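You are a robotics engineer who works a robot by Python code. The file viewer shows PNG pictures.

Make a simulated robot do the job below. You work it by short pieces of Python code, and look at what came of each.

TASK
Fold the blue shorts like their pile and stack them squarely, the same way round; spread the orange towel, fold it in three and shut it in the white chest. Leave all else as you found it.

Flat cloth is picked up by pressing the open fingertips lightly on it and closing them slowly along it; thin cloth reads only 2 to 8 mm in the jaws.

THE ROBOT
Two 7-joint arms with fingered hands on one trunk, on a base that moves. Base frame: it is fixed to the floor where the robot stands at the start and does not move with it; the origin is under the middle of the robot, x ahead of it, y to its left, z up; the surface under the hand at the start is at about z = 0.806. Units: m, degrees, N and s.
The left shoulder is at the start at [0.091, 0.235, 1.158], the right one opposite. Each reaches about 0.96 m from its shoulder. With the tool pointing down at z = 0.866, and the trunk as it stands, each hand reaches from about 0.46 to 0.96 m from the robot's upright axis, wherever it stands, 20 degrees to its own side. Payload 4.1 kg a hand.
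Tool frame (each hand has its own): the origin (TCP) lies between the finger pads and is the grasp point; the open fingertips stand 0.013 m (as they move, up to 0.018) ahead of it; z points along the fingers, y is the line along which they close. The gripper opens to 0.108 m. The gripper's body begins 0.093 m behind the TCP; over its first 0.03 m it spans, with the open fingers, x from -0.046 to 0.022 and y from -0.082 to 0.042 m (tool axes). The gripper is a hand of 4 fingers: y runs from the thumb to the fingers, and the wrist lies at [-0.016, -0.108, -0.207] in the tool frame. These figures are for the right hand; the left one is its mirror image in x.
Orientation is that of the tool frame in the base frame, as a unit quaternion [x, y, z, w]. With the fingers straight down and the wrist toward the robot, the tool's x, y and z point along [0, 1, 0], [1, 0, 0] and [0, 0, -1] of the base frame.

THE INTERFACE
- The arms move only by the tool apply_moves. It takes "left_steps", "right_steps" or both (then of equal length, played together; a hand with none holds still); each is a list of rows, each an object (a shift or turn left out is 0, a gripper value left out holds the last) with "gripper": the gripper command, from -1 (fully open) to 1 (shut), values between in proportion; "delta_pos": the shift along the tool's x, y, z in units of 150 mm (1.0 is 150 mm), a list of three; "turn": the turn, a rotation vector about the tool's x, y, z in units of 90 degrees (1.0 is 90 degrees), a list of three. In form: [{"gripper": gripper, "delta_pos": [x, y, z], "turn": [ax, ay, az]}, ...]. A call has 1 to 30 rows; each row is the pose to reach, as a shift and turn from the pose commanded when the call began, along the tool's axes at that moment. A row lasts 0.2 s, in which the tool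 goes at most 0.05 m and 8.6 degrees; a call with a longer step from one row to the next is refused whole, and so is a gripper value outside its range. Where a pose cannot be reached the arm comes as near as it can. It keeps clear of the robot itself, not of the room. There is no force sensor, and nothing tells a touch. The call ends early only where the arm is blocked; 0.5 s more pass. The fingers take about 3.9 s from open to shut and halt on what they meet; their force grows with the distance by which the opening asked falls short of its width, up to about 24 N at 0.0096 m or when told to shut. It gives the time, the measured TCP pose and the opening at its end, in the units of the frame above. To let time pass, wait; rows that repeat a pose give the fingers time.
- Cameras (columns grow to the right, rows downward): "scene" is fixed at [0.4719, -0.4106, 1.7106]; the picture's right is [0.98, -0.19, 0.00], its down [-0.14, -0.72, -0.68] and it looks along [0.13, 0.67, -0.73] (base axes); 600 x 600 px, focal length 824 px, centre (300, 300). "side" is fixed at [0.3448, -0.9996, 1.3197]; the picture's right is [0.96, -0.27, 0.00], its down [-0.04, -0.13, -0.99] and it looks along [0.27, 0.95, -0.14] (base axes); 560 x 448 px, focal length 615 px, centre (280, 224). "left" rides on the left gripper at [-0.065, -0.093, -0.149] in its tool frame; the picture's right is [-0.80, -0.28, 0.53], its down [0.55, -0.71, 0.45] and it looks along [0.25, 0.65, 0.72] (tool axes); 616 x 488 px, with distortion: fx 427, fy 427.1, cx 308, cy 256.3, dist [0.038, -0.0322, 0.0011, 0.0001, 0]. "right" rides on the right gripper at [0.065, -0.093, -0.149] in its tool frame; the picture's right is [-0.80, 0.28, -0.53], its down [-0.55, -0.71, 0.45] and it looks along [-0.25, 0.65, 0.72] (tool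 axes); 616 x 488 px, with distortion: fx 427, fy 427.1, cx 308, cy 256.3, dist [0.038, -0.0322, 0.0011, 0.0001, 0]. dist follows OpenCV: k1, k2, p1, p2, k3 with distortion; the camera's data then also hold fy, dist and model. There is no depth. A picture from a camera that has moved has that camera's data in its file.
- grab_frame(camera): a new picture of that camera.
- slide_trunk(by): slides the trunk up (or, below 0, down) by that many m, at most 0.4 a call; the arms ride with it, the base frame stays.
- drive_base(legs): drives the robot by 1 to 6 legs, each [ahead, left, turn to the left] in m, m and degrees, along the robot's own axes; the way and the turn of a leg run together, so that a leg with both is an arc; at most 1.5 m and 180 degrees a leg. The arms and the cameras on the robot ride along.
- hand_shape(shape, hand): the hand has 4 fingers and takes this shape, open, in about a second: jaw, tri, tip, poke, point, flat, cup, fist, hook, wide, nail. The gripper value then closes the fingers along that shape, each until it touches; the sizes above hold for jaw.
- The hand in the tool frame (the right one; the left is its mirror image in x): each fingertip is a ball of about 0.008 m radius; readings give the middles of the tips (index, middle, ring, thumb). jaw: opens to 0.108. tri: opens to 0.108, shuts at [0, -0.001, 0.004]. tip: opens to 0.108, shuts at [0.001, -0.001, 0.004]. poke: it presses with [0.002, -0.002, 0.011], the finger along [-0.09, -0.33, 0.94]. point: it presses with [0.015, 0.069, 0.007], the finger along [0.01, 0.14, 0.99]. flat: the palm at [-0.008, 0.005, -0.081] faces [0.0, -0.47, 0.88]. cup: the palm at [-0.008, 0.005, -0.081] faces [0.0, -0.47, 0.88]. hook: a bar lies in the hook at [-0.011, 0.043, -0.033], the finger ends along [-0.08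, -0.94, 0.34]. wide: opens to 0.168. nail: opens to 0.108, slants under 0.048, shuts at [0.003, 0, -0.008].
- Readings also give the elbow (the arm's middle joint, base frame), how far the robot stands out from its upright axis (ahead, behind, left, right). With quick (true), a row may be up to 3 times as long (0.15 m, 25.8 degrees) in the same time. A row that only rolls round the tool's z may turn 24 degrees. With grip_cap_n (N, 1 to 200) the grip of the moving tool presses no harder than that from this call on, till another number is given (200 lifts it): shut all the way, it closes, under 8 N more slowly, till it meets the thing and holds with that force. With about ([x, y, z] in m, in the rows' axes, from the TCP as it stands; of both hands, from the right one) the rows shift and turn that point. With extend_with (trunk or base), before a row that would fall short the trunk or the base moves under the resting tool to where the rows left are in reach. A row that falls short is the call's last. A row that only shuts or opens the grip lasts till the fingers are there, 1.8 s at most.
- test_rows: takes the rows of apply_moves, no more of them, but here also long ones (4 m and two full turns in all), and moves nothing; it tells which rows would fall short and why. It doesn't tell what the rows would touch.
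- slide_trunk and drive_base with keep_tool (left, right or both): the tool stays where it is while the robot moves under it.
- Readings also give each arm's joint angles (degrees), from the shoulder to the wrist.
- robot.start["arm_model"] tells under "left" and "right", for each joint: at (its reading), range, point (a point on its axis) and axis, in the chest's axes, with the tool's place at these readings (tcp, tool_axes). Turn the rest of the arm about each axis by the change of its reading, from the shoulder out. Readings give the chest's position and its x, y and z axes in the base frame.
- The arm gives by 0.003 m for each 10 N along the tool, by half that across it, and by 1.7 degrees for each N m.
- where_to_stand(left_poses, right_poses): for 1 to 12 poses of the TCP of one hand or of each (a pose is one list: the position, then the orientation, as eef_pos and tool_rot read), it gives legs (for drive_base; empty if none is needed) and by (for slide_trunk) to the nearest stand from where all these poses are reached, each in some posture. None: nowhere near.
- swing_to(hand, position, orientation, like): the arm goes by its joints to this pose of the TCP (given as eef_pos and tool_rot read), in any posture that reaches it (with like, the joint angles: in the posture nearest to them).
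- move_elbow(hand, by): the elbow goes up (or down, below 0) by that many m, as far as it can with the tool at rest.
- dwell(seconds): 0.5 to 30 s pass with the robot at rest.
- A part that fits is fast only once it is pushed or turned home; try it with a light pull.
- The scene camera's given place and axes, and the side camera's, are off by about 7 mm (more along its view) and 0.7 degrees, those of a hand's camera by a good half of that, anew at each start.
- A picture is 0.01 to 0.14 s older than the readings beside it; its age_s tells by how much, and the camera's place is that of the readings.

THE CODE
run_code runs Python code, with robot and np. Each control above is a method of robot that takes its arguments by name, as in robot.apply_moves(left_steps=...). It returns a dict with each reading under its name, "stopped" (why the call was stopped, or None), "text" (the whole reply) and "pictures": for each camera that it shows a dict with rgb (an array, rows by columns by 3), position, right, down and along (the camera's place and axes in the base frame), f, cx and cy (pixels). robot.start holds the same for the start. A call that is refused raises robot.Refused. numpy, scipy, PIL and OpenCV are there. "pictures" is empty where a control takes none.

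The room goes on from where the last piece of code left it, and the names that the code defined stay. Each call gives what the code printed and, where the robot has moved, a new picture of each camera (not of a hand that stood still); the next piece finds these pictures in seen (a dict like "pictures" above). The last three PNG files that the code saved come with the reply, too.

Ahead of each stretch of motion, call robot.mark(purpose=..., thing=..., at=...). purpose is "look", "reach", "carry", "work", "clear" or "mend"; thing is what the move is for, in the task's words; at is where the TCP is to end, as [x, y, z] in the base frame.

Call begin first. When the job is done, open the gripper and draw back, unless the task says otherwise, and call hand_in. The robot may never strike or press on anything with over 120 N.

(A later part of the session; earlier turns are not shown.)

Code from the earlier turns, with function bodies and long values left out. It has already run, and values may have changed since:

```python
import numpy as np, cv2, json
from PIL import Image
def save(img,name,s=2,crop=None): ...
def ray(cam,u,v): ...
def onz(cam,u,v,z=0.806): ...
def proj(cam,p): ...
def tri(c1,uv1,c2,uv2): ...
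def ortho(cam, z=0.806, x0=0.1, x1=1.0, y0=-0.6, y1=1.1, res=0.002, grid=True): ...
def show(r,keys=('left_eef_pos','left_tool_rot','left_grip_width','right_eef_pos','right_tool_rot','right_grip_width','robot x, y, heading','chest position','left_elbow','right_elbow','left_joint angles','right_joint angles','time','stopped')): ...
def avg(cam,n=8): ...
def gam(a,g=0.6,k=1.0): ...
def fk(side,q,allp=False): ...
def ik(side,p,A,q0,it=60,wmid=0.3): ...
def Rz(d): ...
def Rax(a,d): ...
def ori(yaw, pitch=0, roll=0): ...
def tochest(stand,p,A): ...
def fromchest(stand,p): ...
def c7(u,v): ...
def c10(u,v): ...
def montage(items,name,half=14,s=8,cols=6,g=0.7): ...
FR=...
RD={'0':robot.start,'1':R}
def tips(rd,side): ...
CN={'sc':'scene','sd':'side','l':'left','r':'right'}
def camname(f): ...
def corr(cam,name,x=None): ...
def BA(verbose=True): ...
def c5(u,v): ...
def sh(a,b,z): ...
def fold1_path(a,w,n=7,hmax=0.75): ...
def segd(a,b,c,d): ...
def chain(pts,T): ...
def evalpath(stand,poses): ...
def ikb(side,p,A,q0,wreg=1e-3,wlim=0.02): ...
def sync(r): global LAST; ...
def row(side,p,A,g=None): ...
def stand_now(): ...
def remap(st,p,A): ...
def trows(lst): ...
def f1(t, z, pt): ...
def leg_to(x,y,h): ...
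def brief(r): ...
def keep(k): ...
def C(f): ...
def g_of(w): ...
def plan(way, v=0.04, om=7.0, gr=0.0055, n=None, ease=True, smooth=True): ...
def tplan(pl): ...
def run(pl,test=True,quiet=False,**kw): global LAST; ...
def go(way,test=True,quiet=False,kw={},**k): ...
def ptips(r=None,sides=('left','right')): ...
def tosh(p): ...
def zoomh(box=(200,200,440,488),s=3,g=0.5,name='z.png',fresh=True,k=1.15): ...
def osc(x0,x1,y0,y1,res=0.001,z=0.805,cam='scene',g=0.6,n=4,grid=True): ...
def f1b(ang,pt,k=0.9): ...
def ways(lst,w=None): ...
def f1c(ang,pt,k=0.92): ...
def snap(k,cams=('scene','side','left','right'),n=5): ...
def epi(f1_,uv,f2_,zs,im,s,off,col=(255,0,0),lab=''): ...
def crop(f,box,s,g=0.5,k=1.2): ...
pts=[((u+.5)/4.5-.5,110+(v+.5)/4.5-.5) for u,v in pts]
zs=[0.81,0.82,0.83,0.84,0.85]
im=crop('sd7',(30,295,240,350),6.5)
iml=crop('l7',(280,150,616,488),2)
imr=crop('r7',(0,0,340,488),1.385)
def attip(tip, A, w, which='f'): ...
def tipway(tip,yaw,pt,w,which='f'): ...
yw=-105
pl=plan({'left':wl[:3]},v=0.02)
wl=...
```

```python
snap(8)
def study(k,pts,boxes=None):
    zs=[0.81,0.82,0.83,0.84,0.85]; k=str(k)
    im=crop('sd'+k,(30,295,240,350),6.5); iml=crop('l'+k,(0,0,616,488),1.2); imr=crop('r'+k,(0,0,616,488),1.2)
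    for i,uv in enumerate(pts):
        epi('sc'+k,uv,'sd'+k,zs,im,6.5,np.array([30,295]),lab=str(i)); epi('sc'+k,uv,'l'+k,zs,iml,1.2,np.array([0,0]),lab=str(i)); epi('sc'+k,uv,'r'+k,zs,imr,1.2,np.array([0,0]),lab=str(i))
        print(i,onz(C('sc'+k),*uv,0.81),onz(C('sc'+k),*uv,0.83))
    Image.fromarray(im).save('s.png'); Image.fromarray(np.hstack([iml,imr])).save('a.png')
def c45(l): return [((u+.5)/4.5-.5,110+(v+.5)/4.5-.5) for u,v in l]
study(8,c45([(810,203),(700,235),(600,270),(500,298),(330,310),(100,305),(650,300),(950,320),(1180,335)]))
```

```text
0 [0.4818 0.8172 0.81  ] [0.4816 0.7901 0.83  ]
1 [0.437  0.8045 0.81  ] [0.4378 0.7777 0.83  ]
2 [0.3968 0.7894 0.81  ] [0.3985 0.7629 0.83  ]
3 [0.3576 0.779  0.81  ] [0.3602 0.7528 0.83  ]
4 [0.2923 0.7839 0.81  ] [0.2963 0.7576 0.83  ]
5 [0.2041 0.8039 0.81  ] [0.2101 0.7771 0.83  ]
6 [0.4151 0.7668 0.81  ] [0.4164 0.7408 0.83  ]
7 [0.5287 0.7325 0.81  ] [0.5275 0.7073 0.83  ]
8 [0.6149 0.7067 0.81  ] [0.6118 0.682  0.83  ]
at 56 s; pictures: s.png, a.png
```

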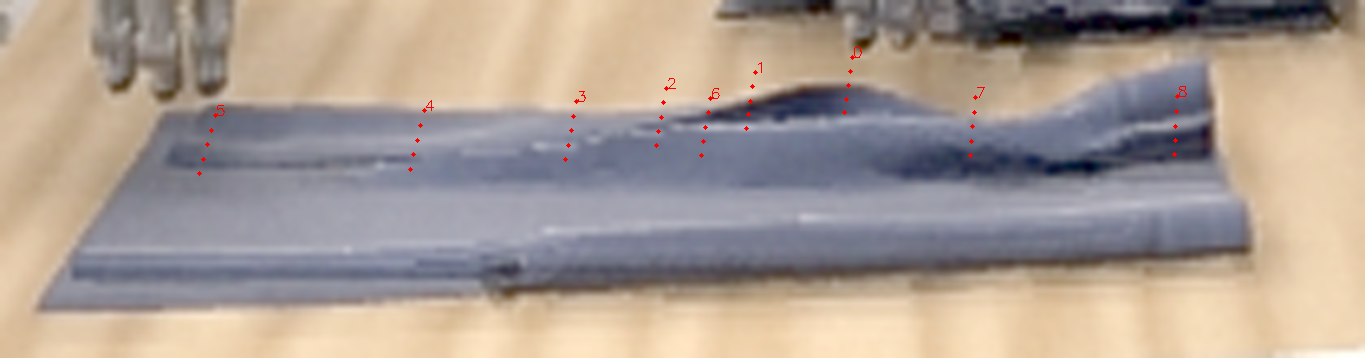

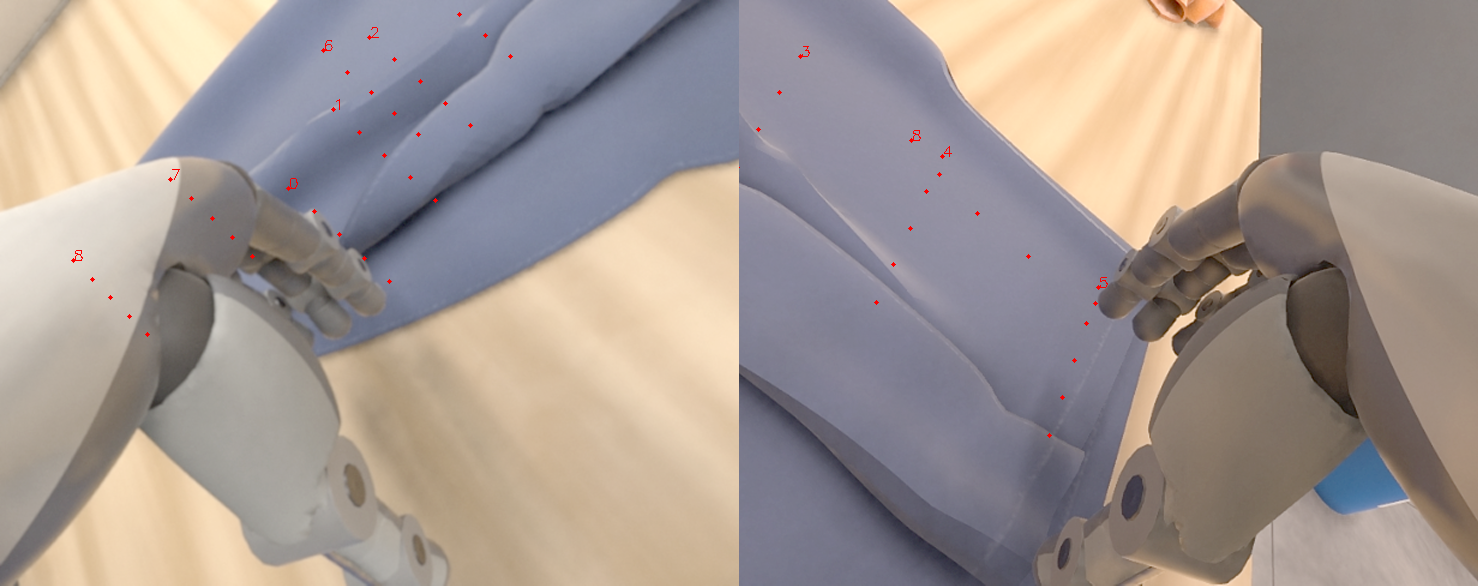

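```python
Image.fromarray(np.hstack([crop('sc8',(215,145,295,215),9),crop('sd8',(175,285,235,337),12)[:630].copy() if False else cv2.resize(crop('sd8',(175,290,235,342),12),(727,630))])).save('a.png')
print(tri(C('sc8'),(272.6,165.3),C('sd8'),(215.2,304.3)))
print(tri(C('sc8'),(272.2,182.3),C('sd8'),(216,313)))
print('fold',tri(C('sc8'),(280.6,235),C('sd8'),(222,333)))
```

```text
(array([0.6323, 0.7038, 0.8503]), np.float64(0.004387033582639984))
(array([0.6289, 0.6823, 0.831 ]), np.float64(0.0016009896018333704))
fold (array([0.6252, 0.5762, 0.8058]), np.float64(0.000703720918873194))
at 56 s; pictures: a.png
```

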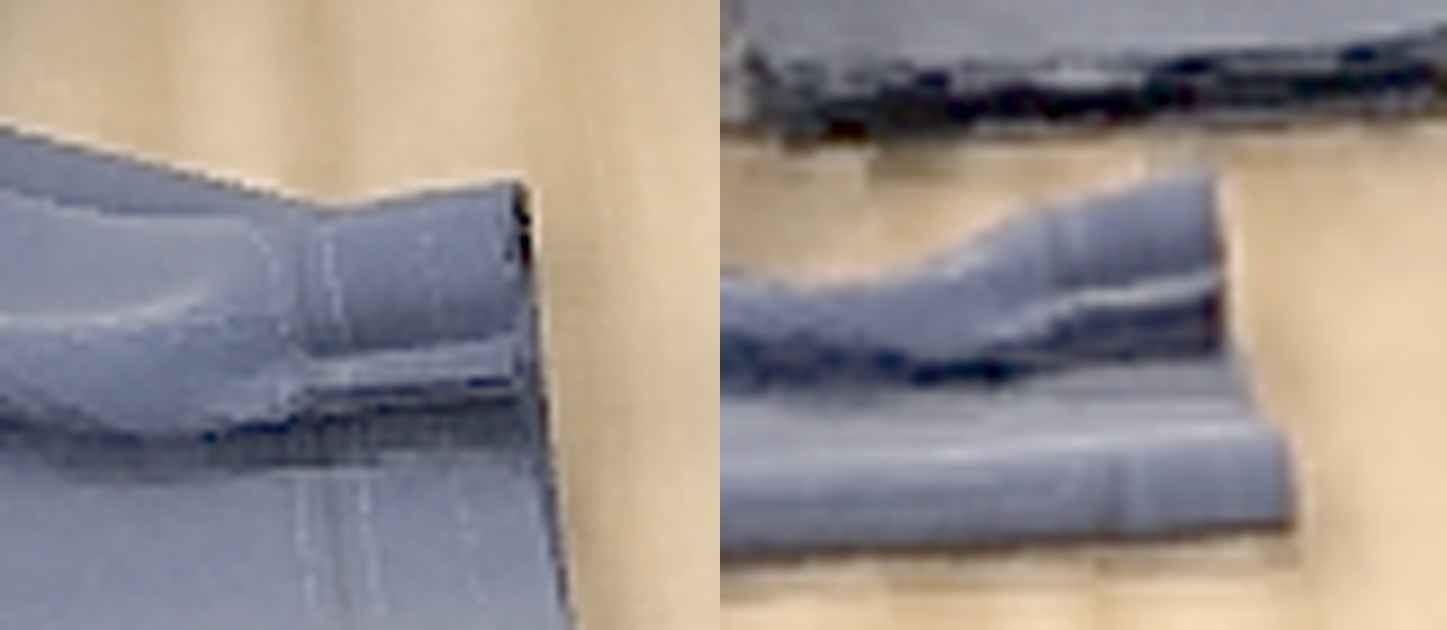

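```python
yw=-93; w=0.09
wl=[tipway([0.55,0.76,0.885],-100,-12,w),tipway([0.605,0.665,0.868],yw,-12,w),tipway([0.610,0.657,0.824],yw,-12,w),tipway([0.612,0.69,0.821],yw,-12,w),
    tipway([0.615,0.72,0.829],yw,-12,w),tipway([0.618,0.755,0.825],yw,-12,w),tipway([0.621,0.785,0.823],yw,-12,w),tipway([0.62,0.80,0.85],yw,-10,w)]
robot.mark(purpose="mend",thing="blue shorts",at=list(map(float,wl[-1][0])))
R=go({'left':wl},v=0.02)
save(gam(avg('scene',4)['rgb'],0.5,1.2),'a.png',4.5,(0,110,300,270))
save(gam(avg('side',4)['rgb'],0.5,1.2),'s.png',6.5,(30,285,240,350))
```

```text
rows 22
left [0.6213, 0.8546, 0.8626] w 0.0916 cmd-meas [ 0.0014 -0.0034  0.0005] q [58.4, 48.4, -44.7, 81.2, 82.4, -75.2, -23.8] elb [0.435, 1.201, 1.054]
right [0.208, 0.815, 0.8617] w 0.0852 cmd-meas [-0.0006 -0.0005  0.0003] q [107.3, 11.2, -103.0, 105.5, -88.4, 97.4, -6.2] elb [0.17, 0.673, 1.249]
base [-0.137, 1.0302, -33.0] chest z 1.1421 t 61.2 stopped None
["left joints allow a turn about the tool's z of: [50.0, -190.0]"]
at 61 s; pictures: scene, left, side, a.png, s.png
```

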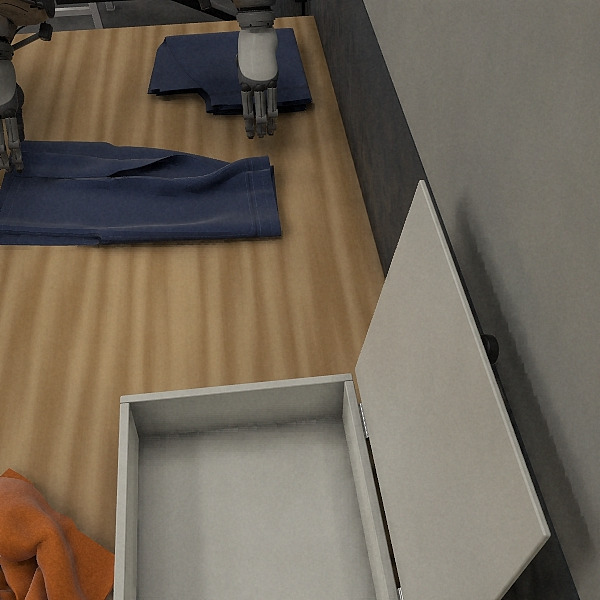

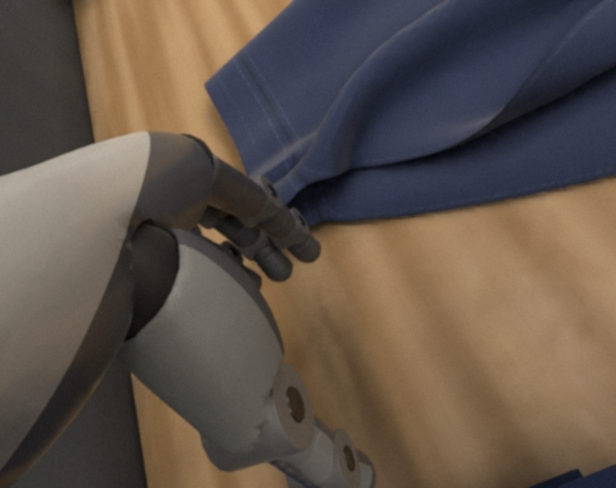

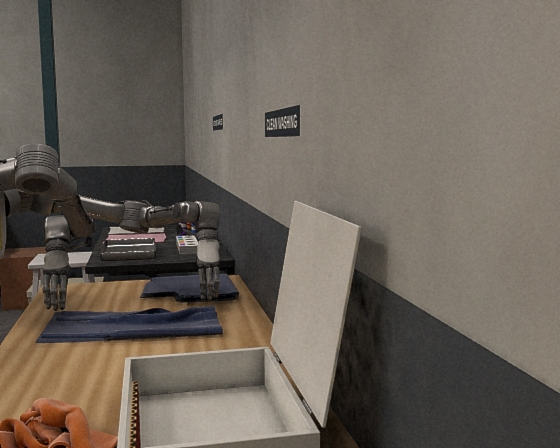

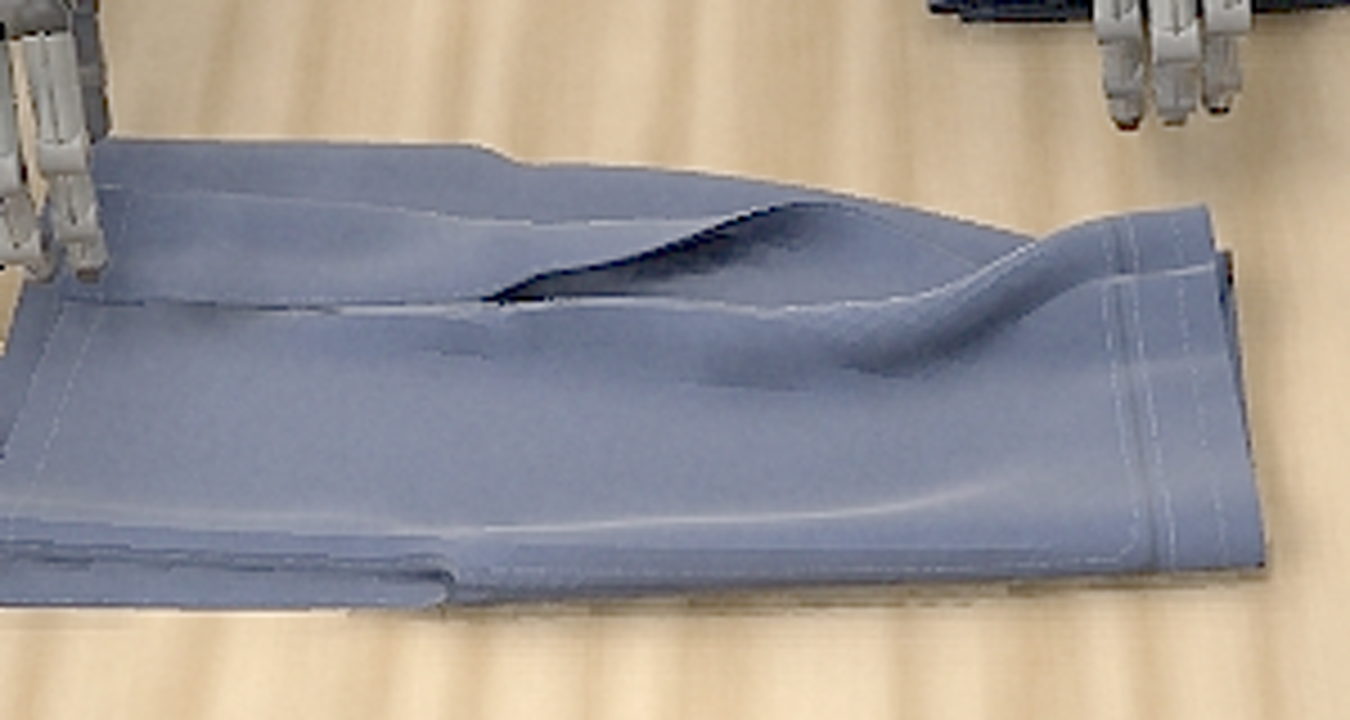

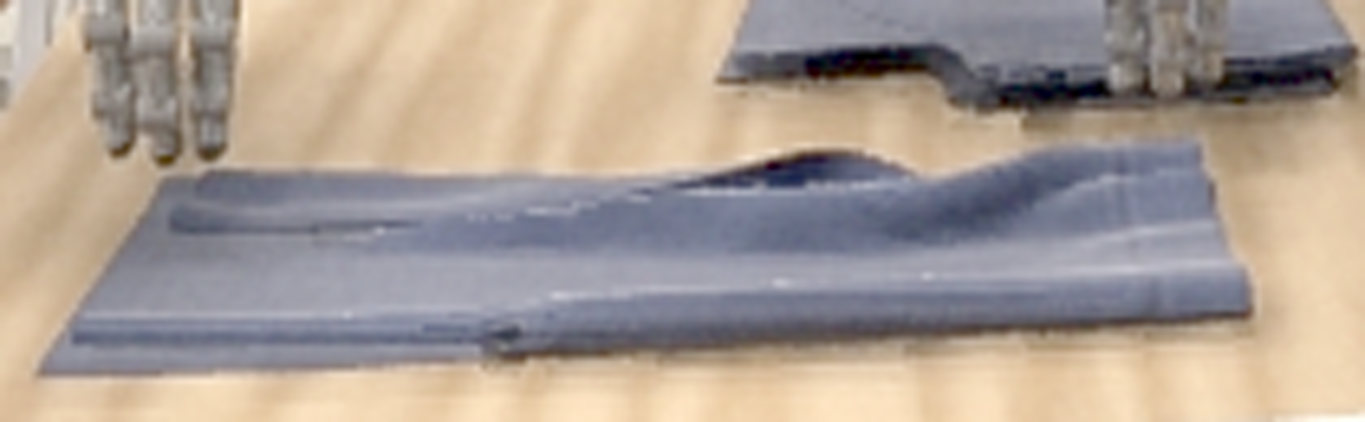

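```python
snap(9)
Image.fromarray(crop('l9',(190,0,616,260),3.3,0.45,1.3)).save('a.png')
Image.fromarray(np.hstack([gam(ortho(C('l9'),0.815,0.3,0.68,0.55,0.92,0.0005),0.45,1.3),gam(ortho(C('sc9'),0.815,0.3,0.68,0.55,0.92,0.0005),0.45,1.3)])).save('b.png')
```

```text
at 61 s; pictures: a.png, b.png
```

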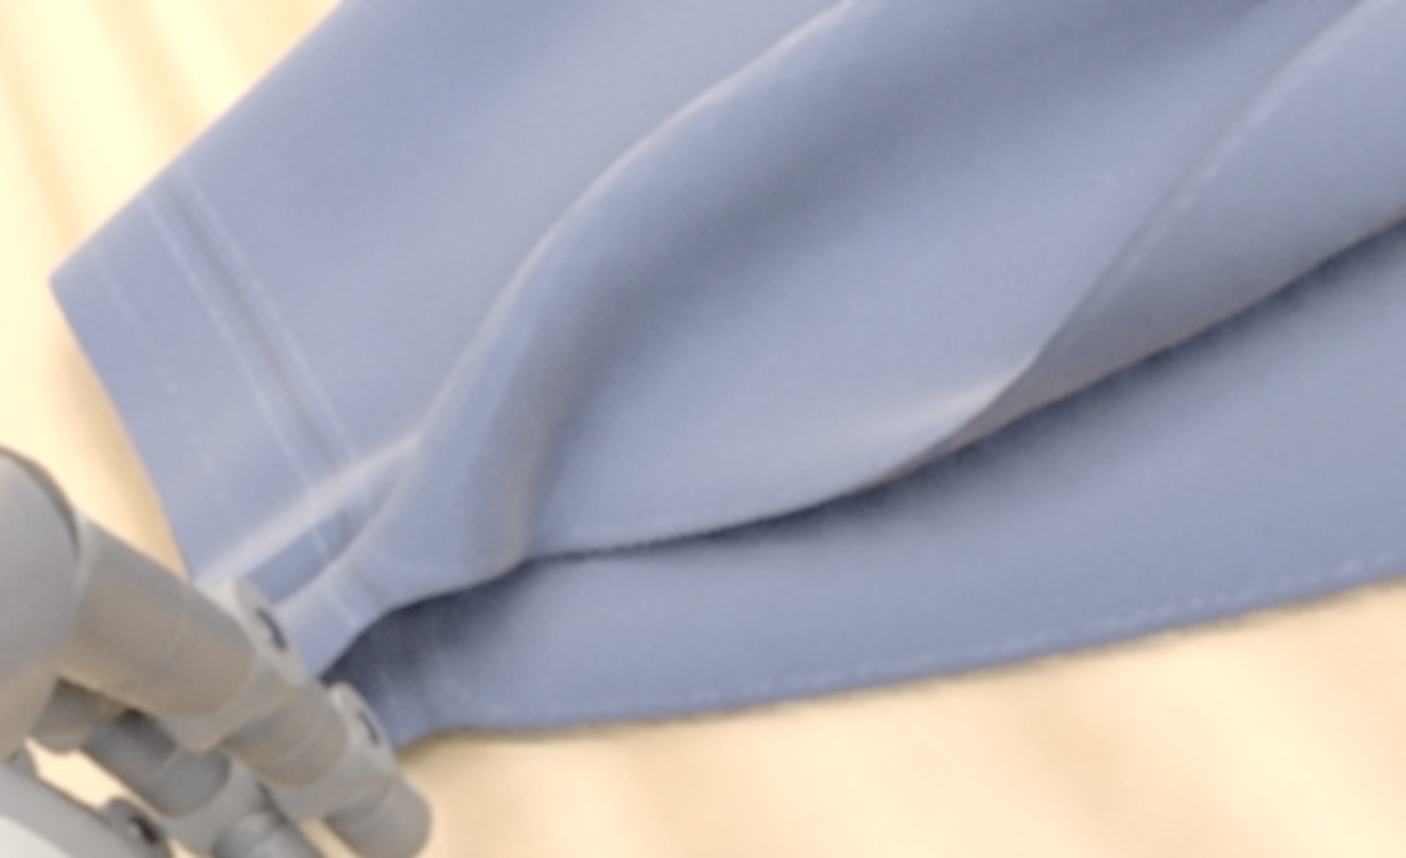

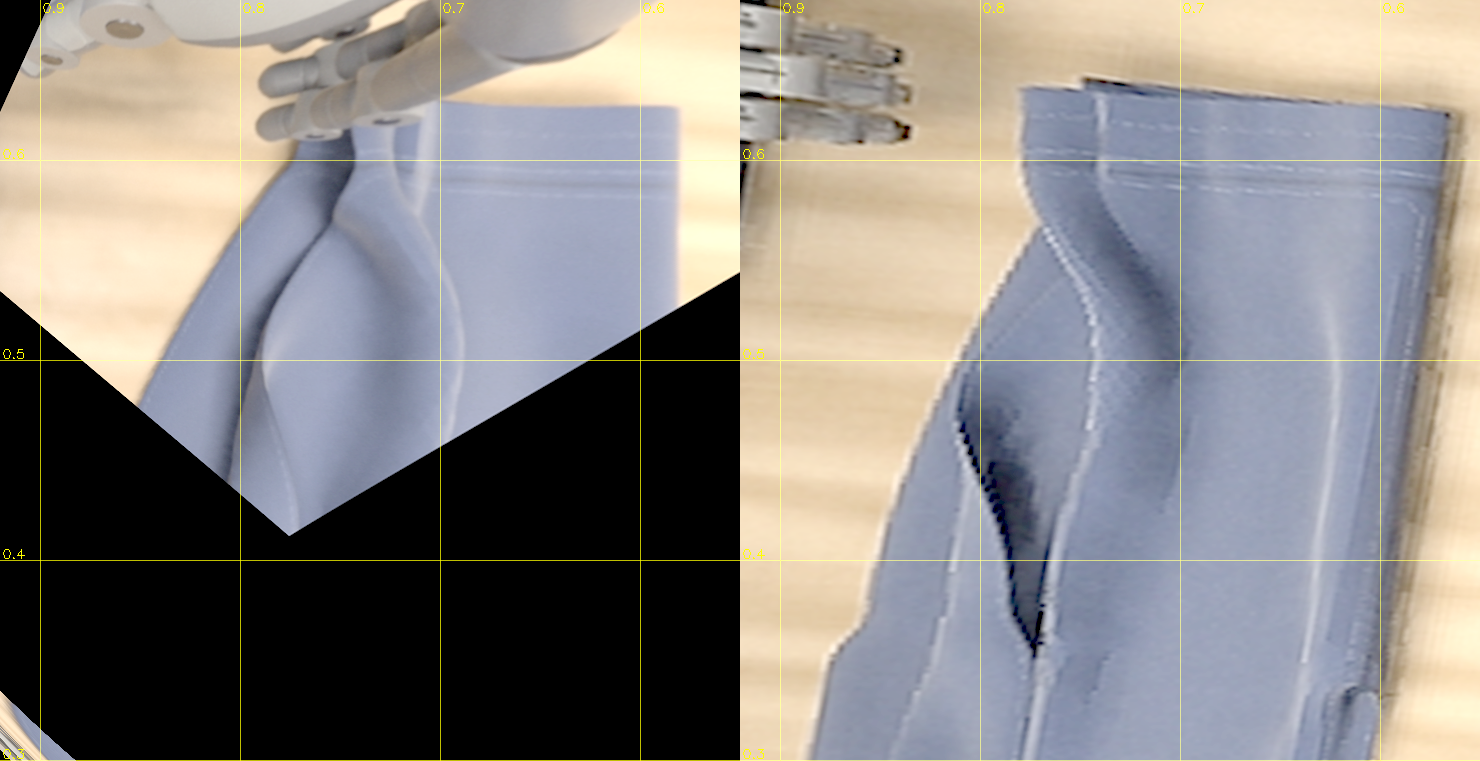

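```python
yw=-103; A=ori(yw,0); p=np.array([0.446,0.792,0.8235])
robot.mark(purpose="mend",thing="blue shorts",at=list(map(float,p)))
R=go({'left':[([0.52,0.815,0.885],ori(-98,-5),0.06),(p+[0.003,0,0.04],A,0.046),(p,A,0.046)]},v=0.025)
ptips(sides=('left',))
Image.fromarray(gam(avg('left',3)['rgb'],0.45,1.3)).resize((1232,976)).save('a.png')
```

```text
rows 12
left [0.4445, 0.7947, 0.8232] w 0.0464 cmd-meas [ 0.0015 -0.0027  0.0003] q [46.2, 46.7, -46.3, 109.6, 72.9, -64.8, -10.1] elb [0.407, 1.23, 0.987]
right [0.2079, 0.8151, 0.8618] w 0.0852 cmd-meas [-0.0005 -0.0006  0.0002] q [107.2, 11.0, -103.1, 105.4, -88.5, 97.3, -6.2] elb [0.171, 0.674, 1.25]
base [-0.137, 1.0302, -33.0] chest z 1.1436 t 64.8 stopped None
["left joints allow a turn about the tool's z of: [170.0, -50.0]"]
left tool [[-0.0093, 0.0295, 0.0042], [0.0098, 0.0315, 0.0043], [0.027, 0.0321, 0.0006], [0.0032, -0.0309, 0.0026]] z [0.8191 0.8189 0.8225 0.8206]
at 65 s; pictures: scene, left, side, a.png
```

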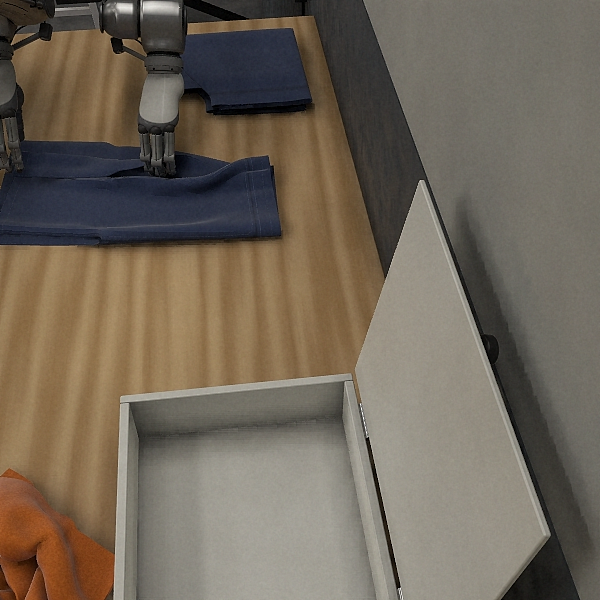

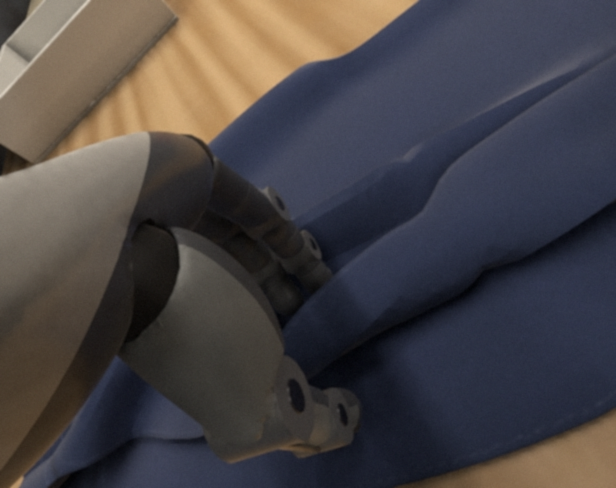

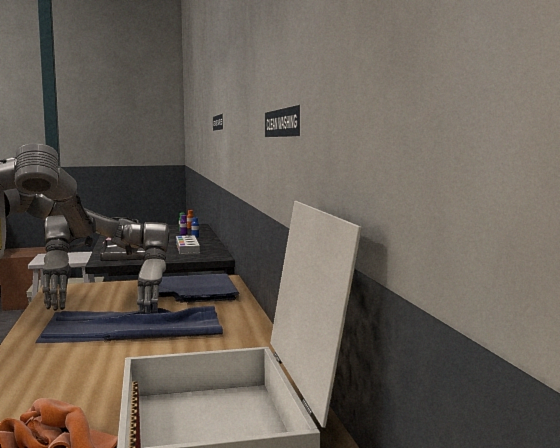

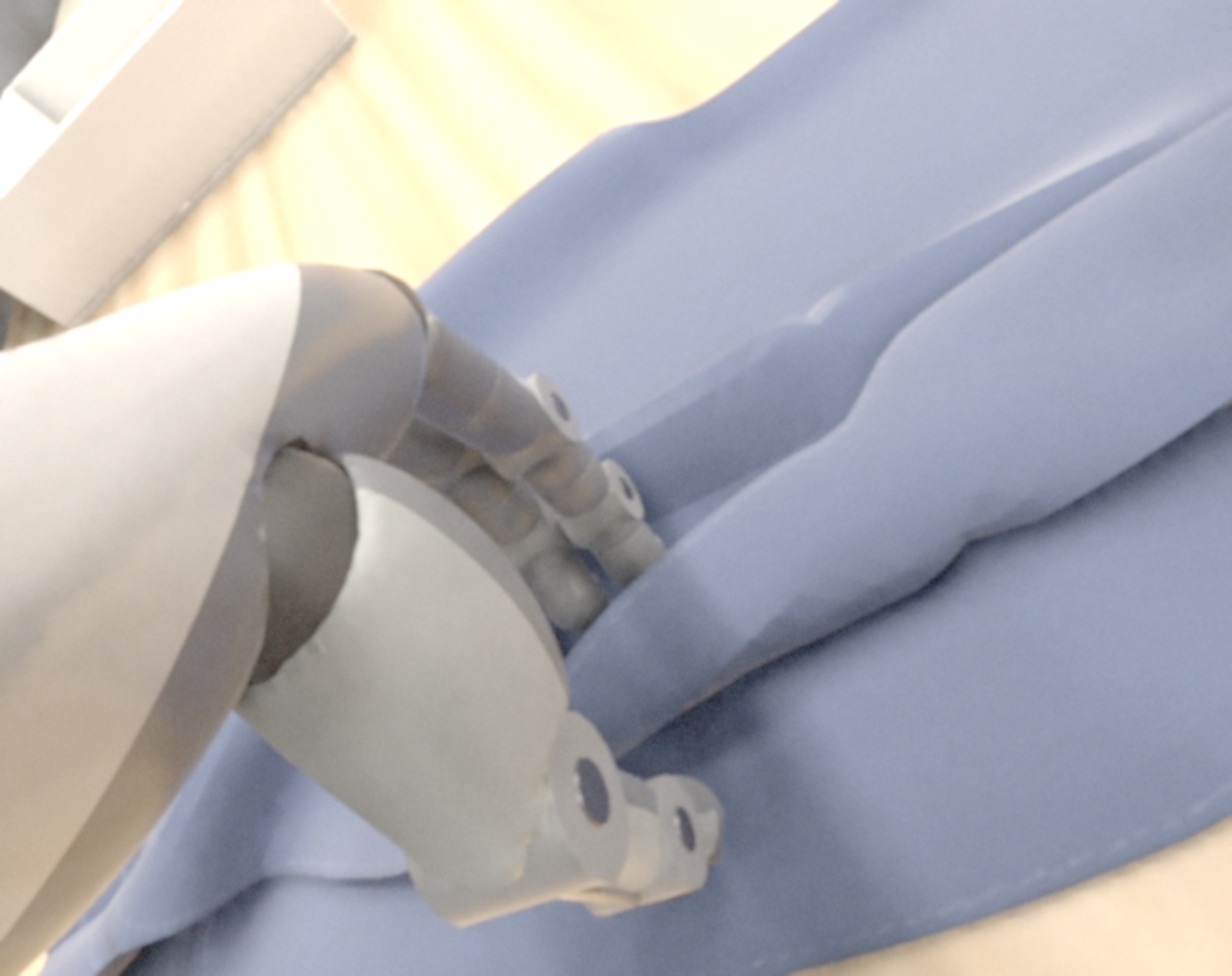

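```python
p2=p+[0,0.002,-0.003]
robot.mark(purpose="mend",thing="blue shorts",at=[0.455,0.832,0.834])
R=go({'left':[(p2,A,0.035),(p2,A,0.0)]},gr=0.005,ease=False,quiet=True); print(R['left_grip_width'])
R=go({'left':[([0.449,0.805,0.838],ori(yw,10),0.0),([0.455,0.832,0.834],ori(yw,25),0.0)]},v=0.012)
ptips(sides=('left',))
save(gam(avg('scene',4)['rgb'],0.5,1.2),'a.png',4.5,(0,110,300,270))
```

```text
0.0085
rows 6
left [0.454, 0.8344, 0.8344] w 0.0029 cmd-meas [ 0.001  -0.0024 -0.0004] q [29.2, 52.7, -31.1, 112.5, 91.1, -46.3, -33.0] elb [0.361, 1.323, 0.953]
right [0.2079, 0.815, 0.8618] w 0.0852 cmd-meas [-0.0005 -0.0005  0.0002] q [107.2, 11.1, -103.1, 105.4, -88.6, 97.3, -6.3] elb [0.171, 0.673, 1.25]
base [-0.137, 1.0302, -33.0] chest z 1.1436 t 70.7 stopped None
["left joints allow a turn about the tool's z of: [170.0, -80.0]"]
left tool [[-0.0084, 0.0106, 0.0036], [0.01, 0.0098, 0.0042], [0.0274, 0.0054, 0.001], [-0.0022, -0.0032, 0.0022]] z [0.8356 0.8348 0.8358 0.831 ]
at 71 s; pictures: scene, left, side, a.png
```

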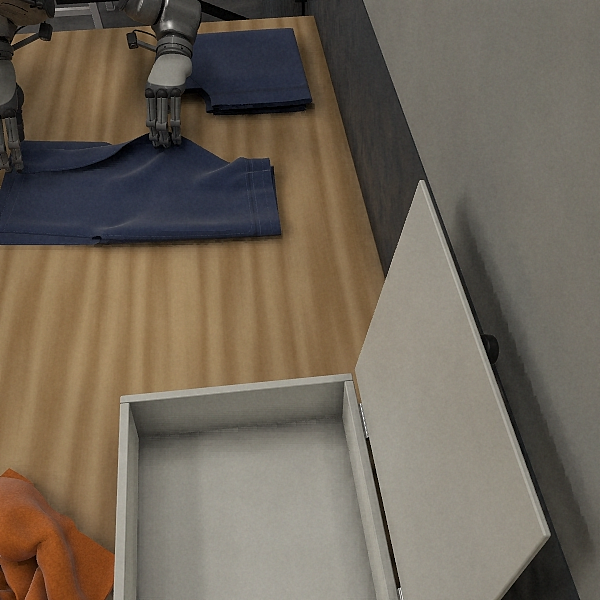

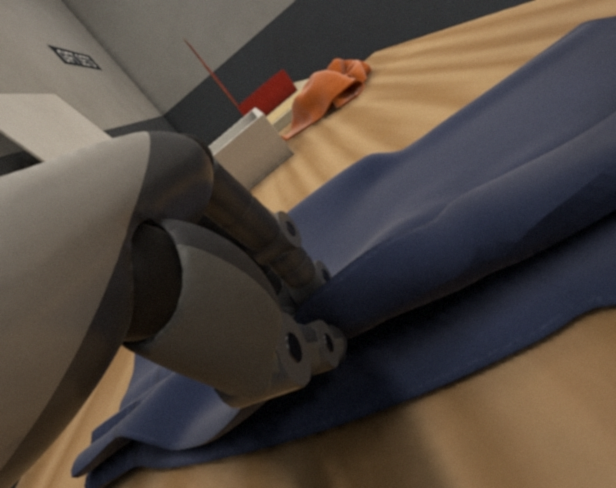

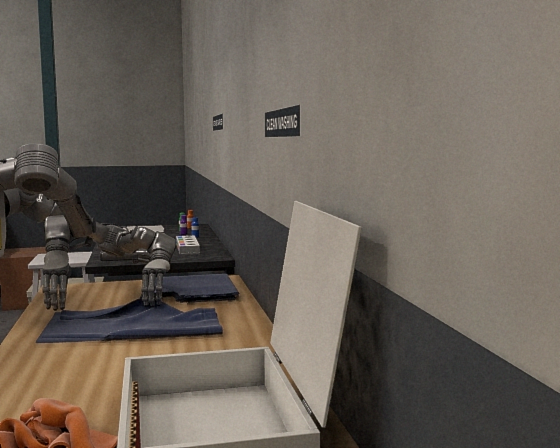

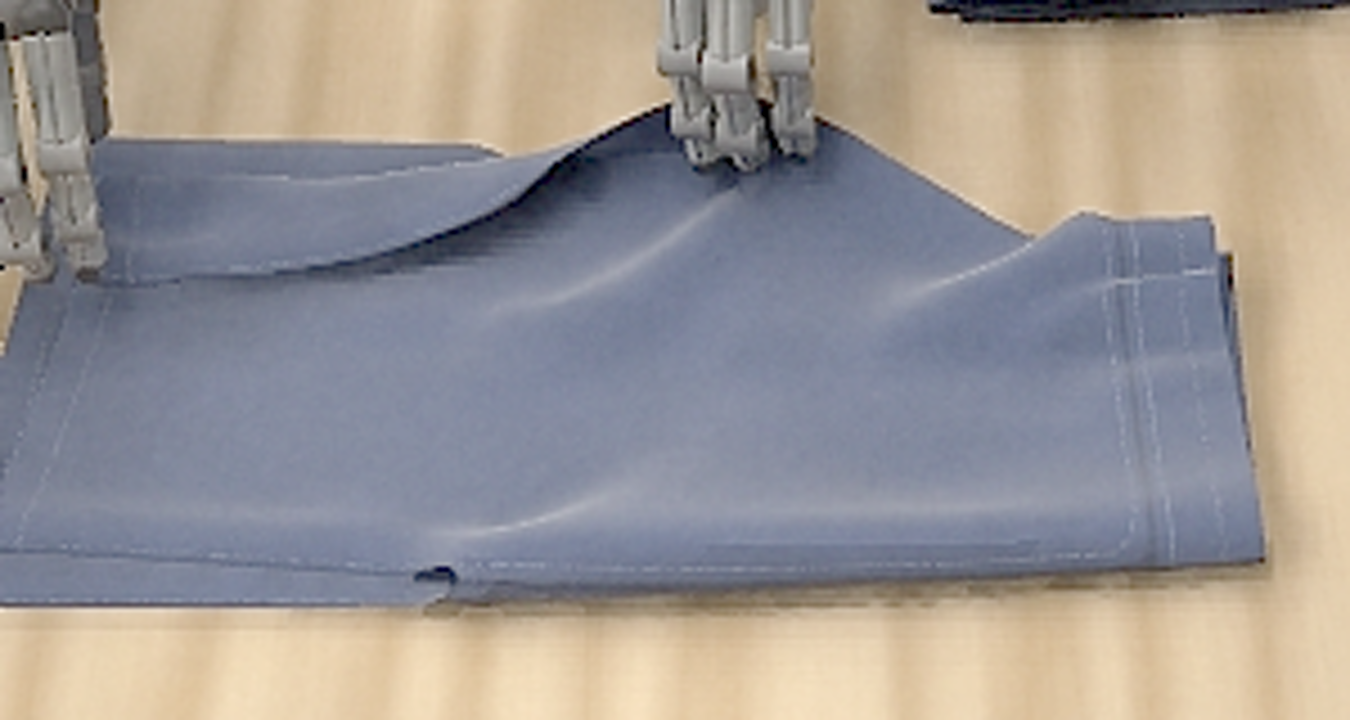

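```python
snap(10)
pts=c45([(560,160),(500,210),(430,240),(350,262),(250,277),(120,282)])
study(10,pts)
yw=-95; w=0.085
wl=[tipway([0.28,0.765,0.85],yw,-8,w),tipway([0.315,0.772,0.8215],yw,-15,w),tipway([0.315,0.812,0.820],yw,-15,w),tipway([0.285,0.845,0.826],yw,-15,w),tipway([0.25,0.875,0.826],yw,-15,w),tipway([0.228,0.915,0.824],yw,-15,w),tipway([0.225,0.93,0.85],yw,-15,w)]
print(tplan(plan({'right':wl},v=0.02)))
```

```text
0 [0.3843 0.865  0.81  ] [0.3863 0.8369 0.83  ]
1 [0.3593 0.8359 0.81  ] [0.3618 0.8084 0.83  ]
2 [0.3313 0.8214 0.81  ] [0.3345 0.7942 0.83  ]
3 [0.3    0.8131 0.81  ] [0.3039 0.7861 0.83  ]
4 [0.2614 0.8108 0.81  ] [0.2661 0.7839 0.83  ]
5 [0.2112 0.8172 0.81  ] [0.2171 0.7901 0.83  ]
every row is in reach
at 71 s; pictures: scene, side, s.png, a.png
```

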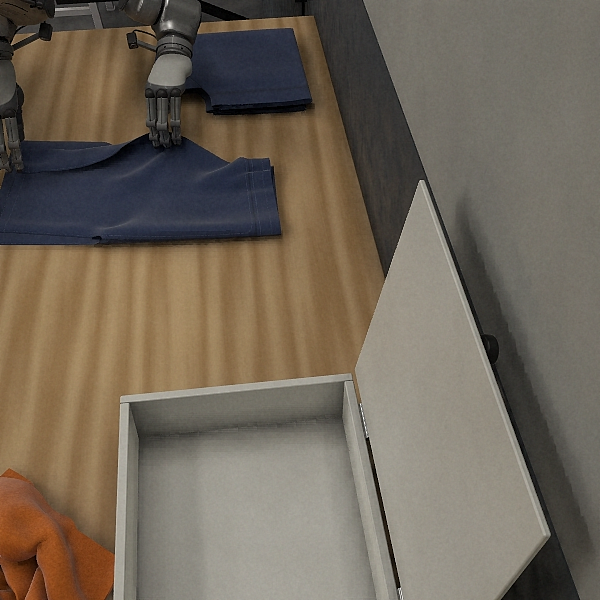

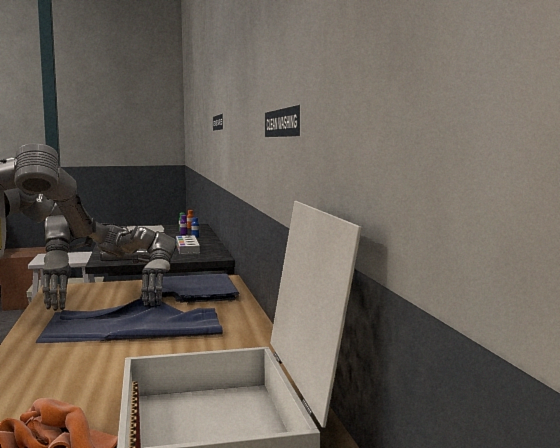

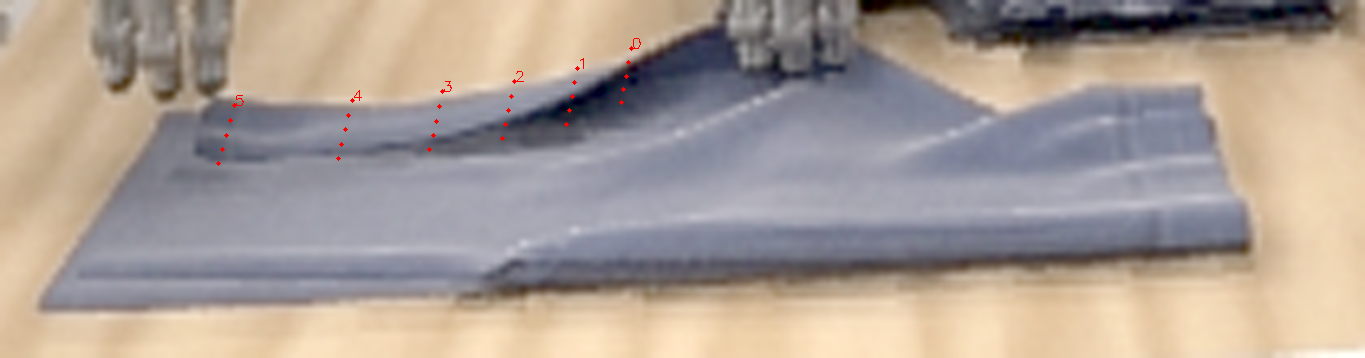

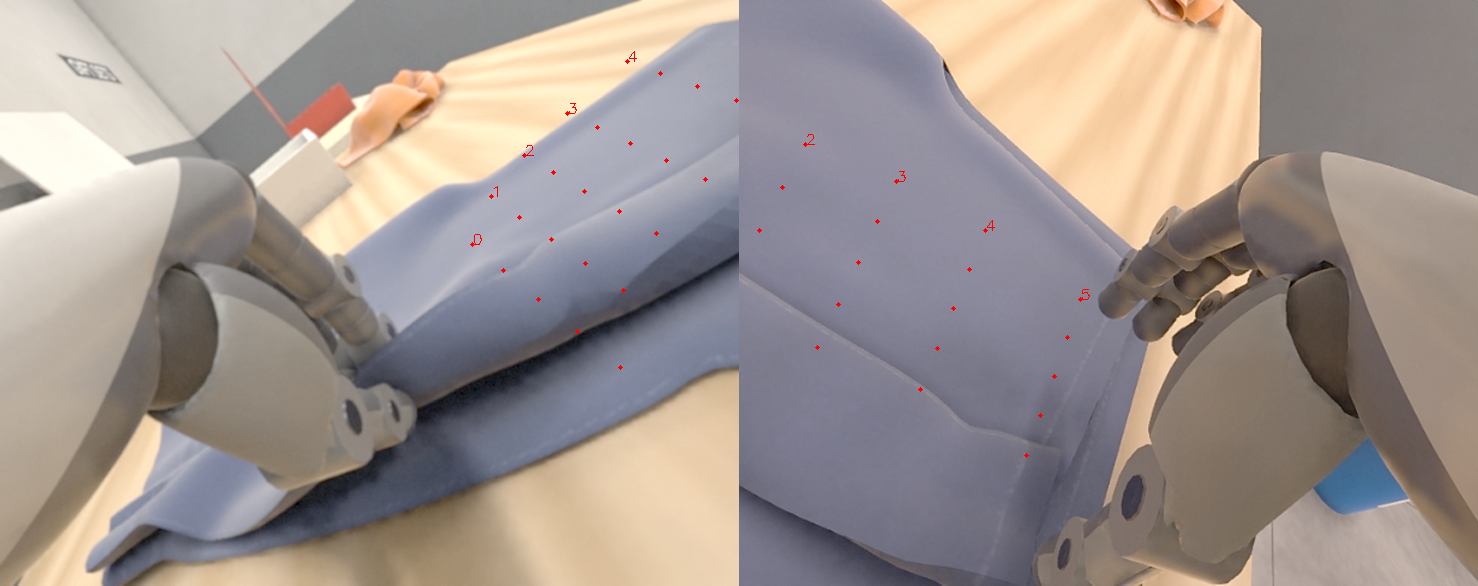

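```python
wl=[tipway([0.31,0.765,0.852],yw,-10,w),tipway([0.358,0.778,0.8235],yw,-18,w),tipway([0.355,0.822,0.8215],yw,-18,w),tipway([0.31,0.848,0.825],yw,-16,w),tipway([0.262,0.875,0.825],yw,-15,w),tipway([0.232,0.915,0.823],yw,-15,w),tipway([0.228,0.93,0.85],yw,-15,w)]
robot.mark(purpose="mend",thing="blue shorts",at=list(map(float,wl[-1][0])))
R=go({'right':wl},v=0.02)
save(gam(avg('scene',4)['rgb'],0.5,1.2),'a.png',4.5,(0,110,300,270))
```

```text
rows 21
left [0.4539, 0.8344, 0.8343] w 0.0008 cmd-meas [ 0.0011 -0.0024 -0.0003] q [29.2, 52.7, -31.2, 112.4, 91.0, -46.3, -32.9] elb [0.361, 1.323, 0.954]
right [0.232, 0.9781, 0.8659] w 0.0853 cmd-meas [ 0.0001 -0.0007  0.001 ] q [105.4, 2.1, -91.6, 95.5, -84.3, 88.9, -6.1] elb [0.188, 0.726, 1.223]
base [-0.137, 1.0302, -33.0] chest z 1.1442 t 75.6 stopped None
["right joints allow a turn about the tool's z of: [330.0, -230.0]"]
at 76 s; pictures: scene, right, side, a.png
```

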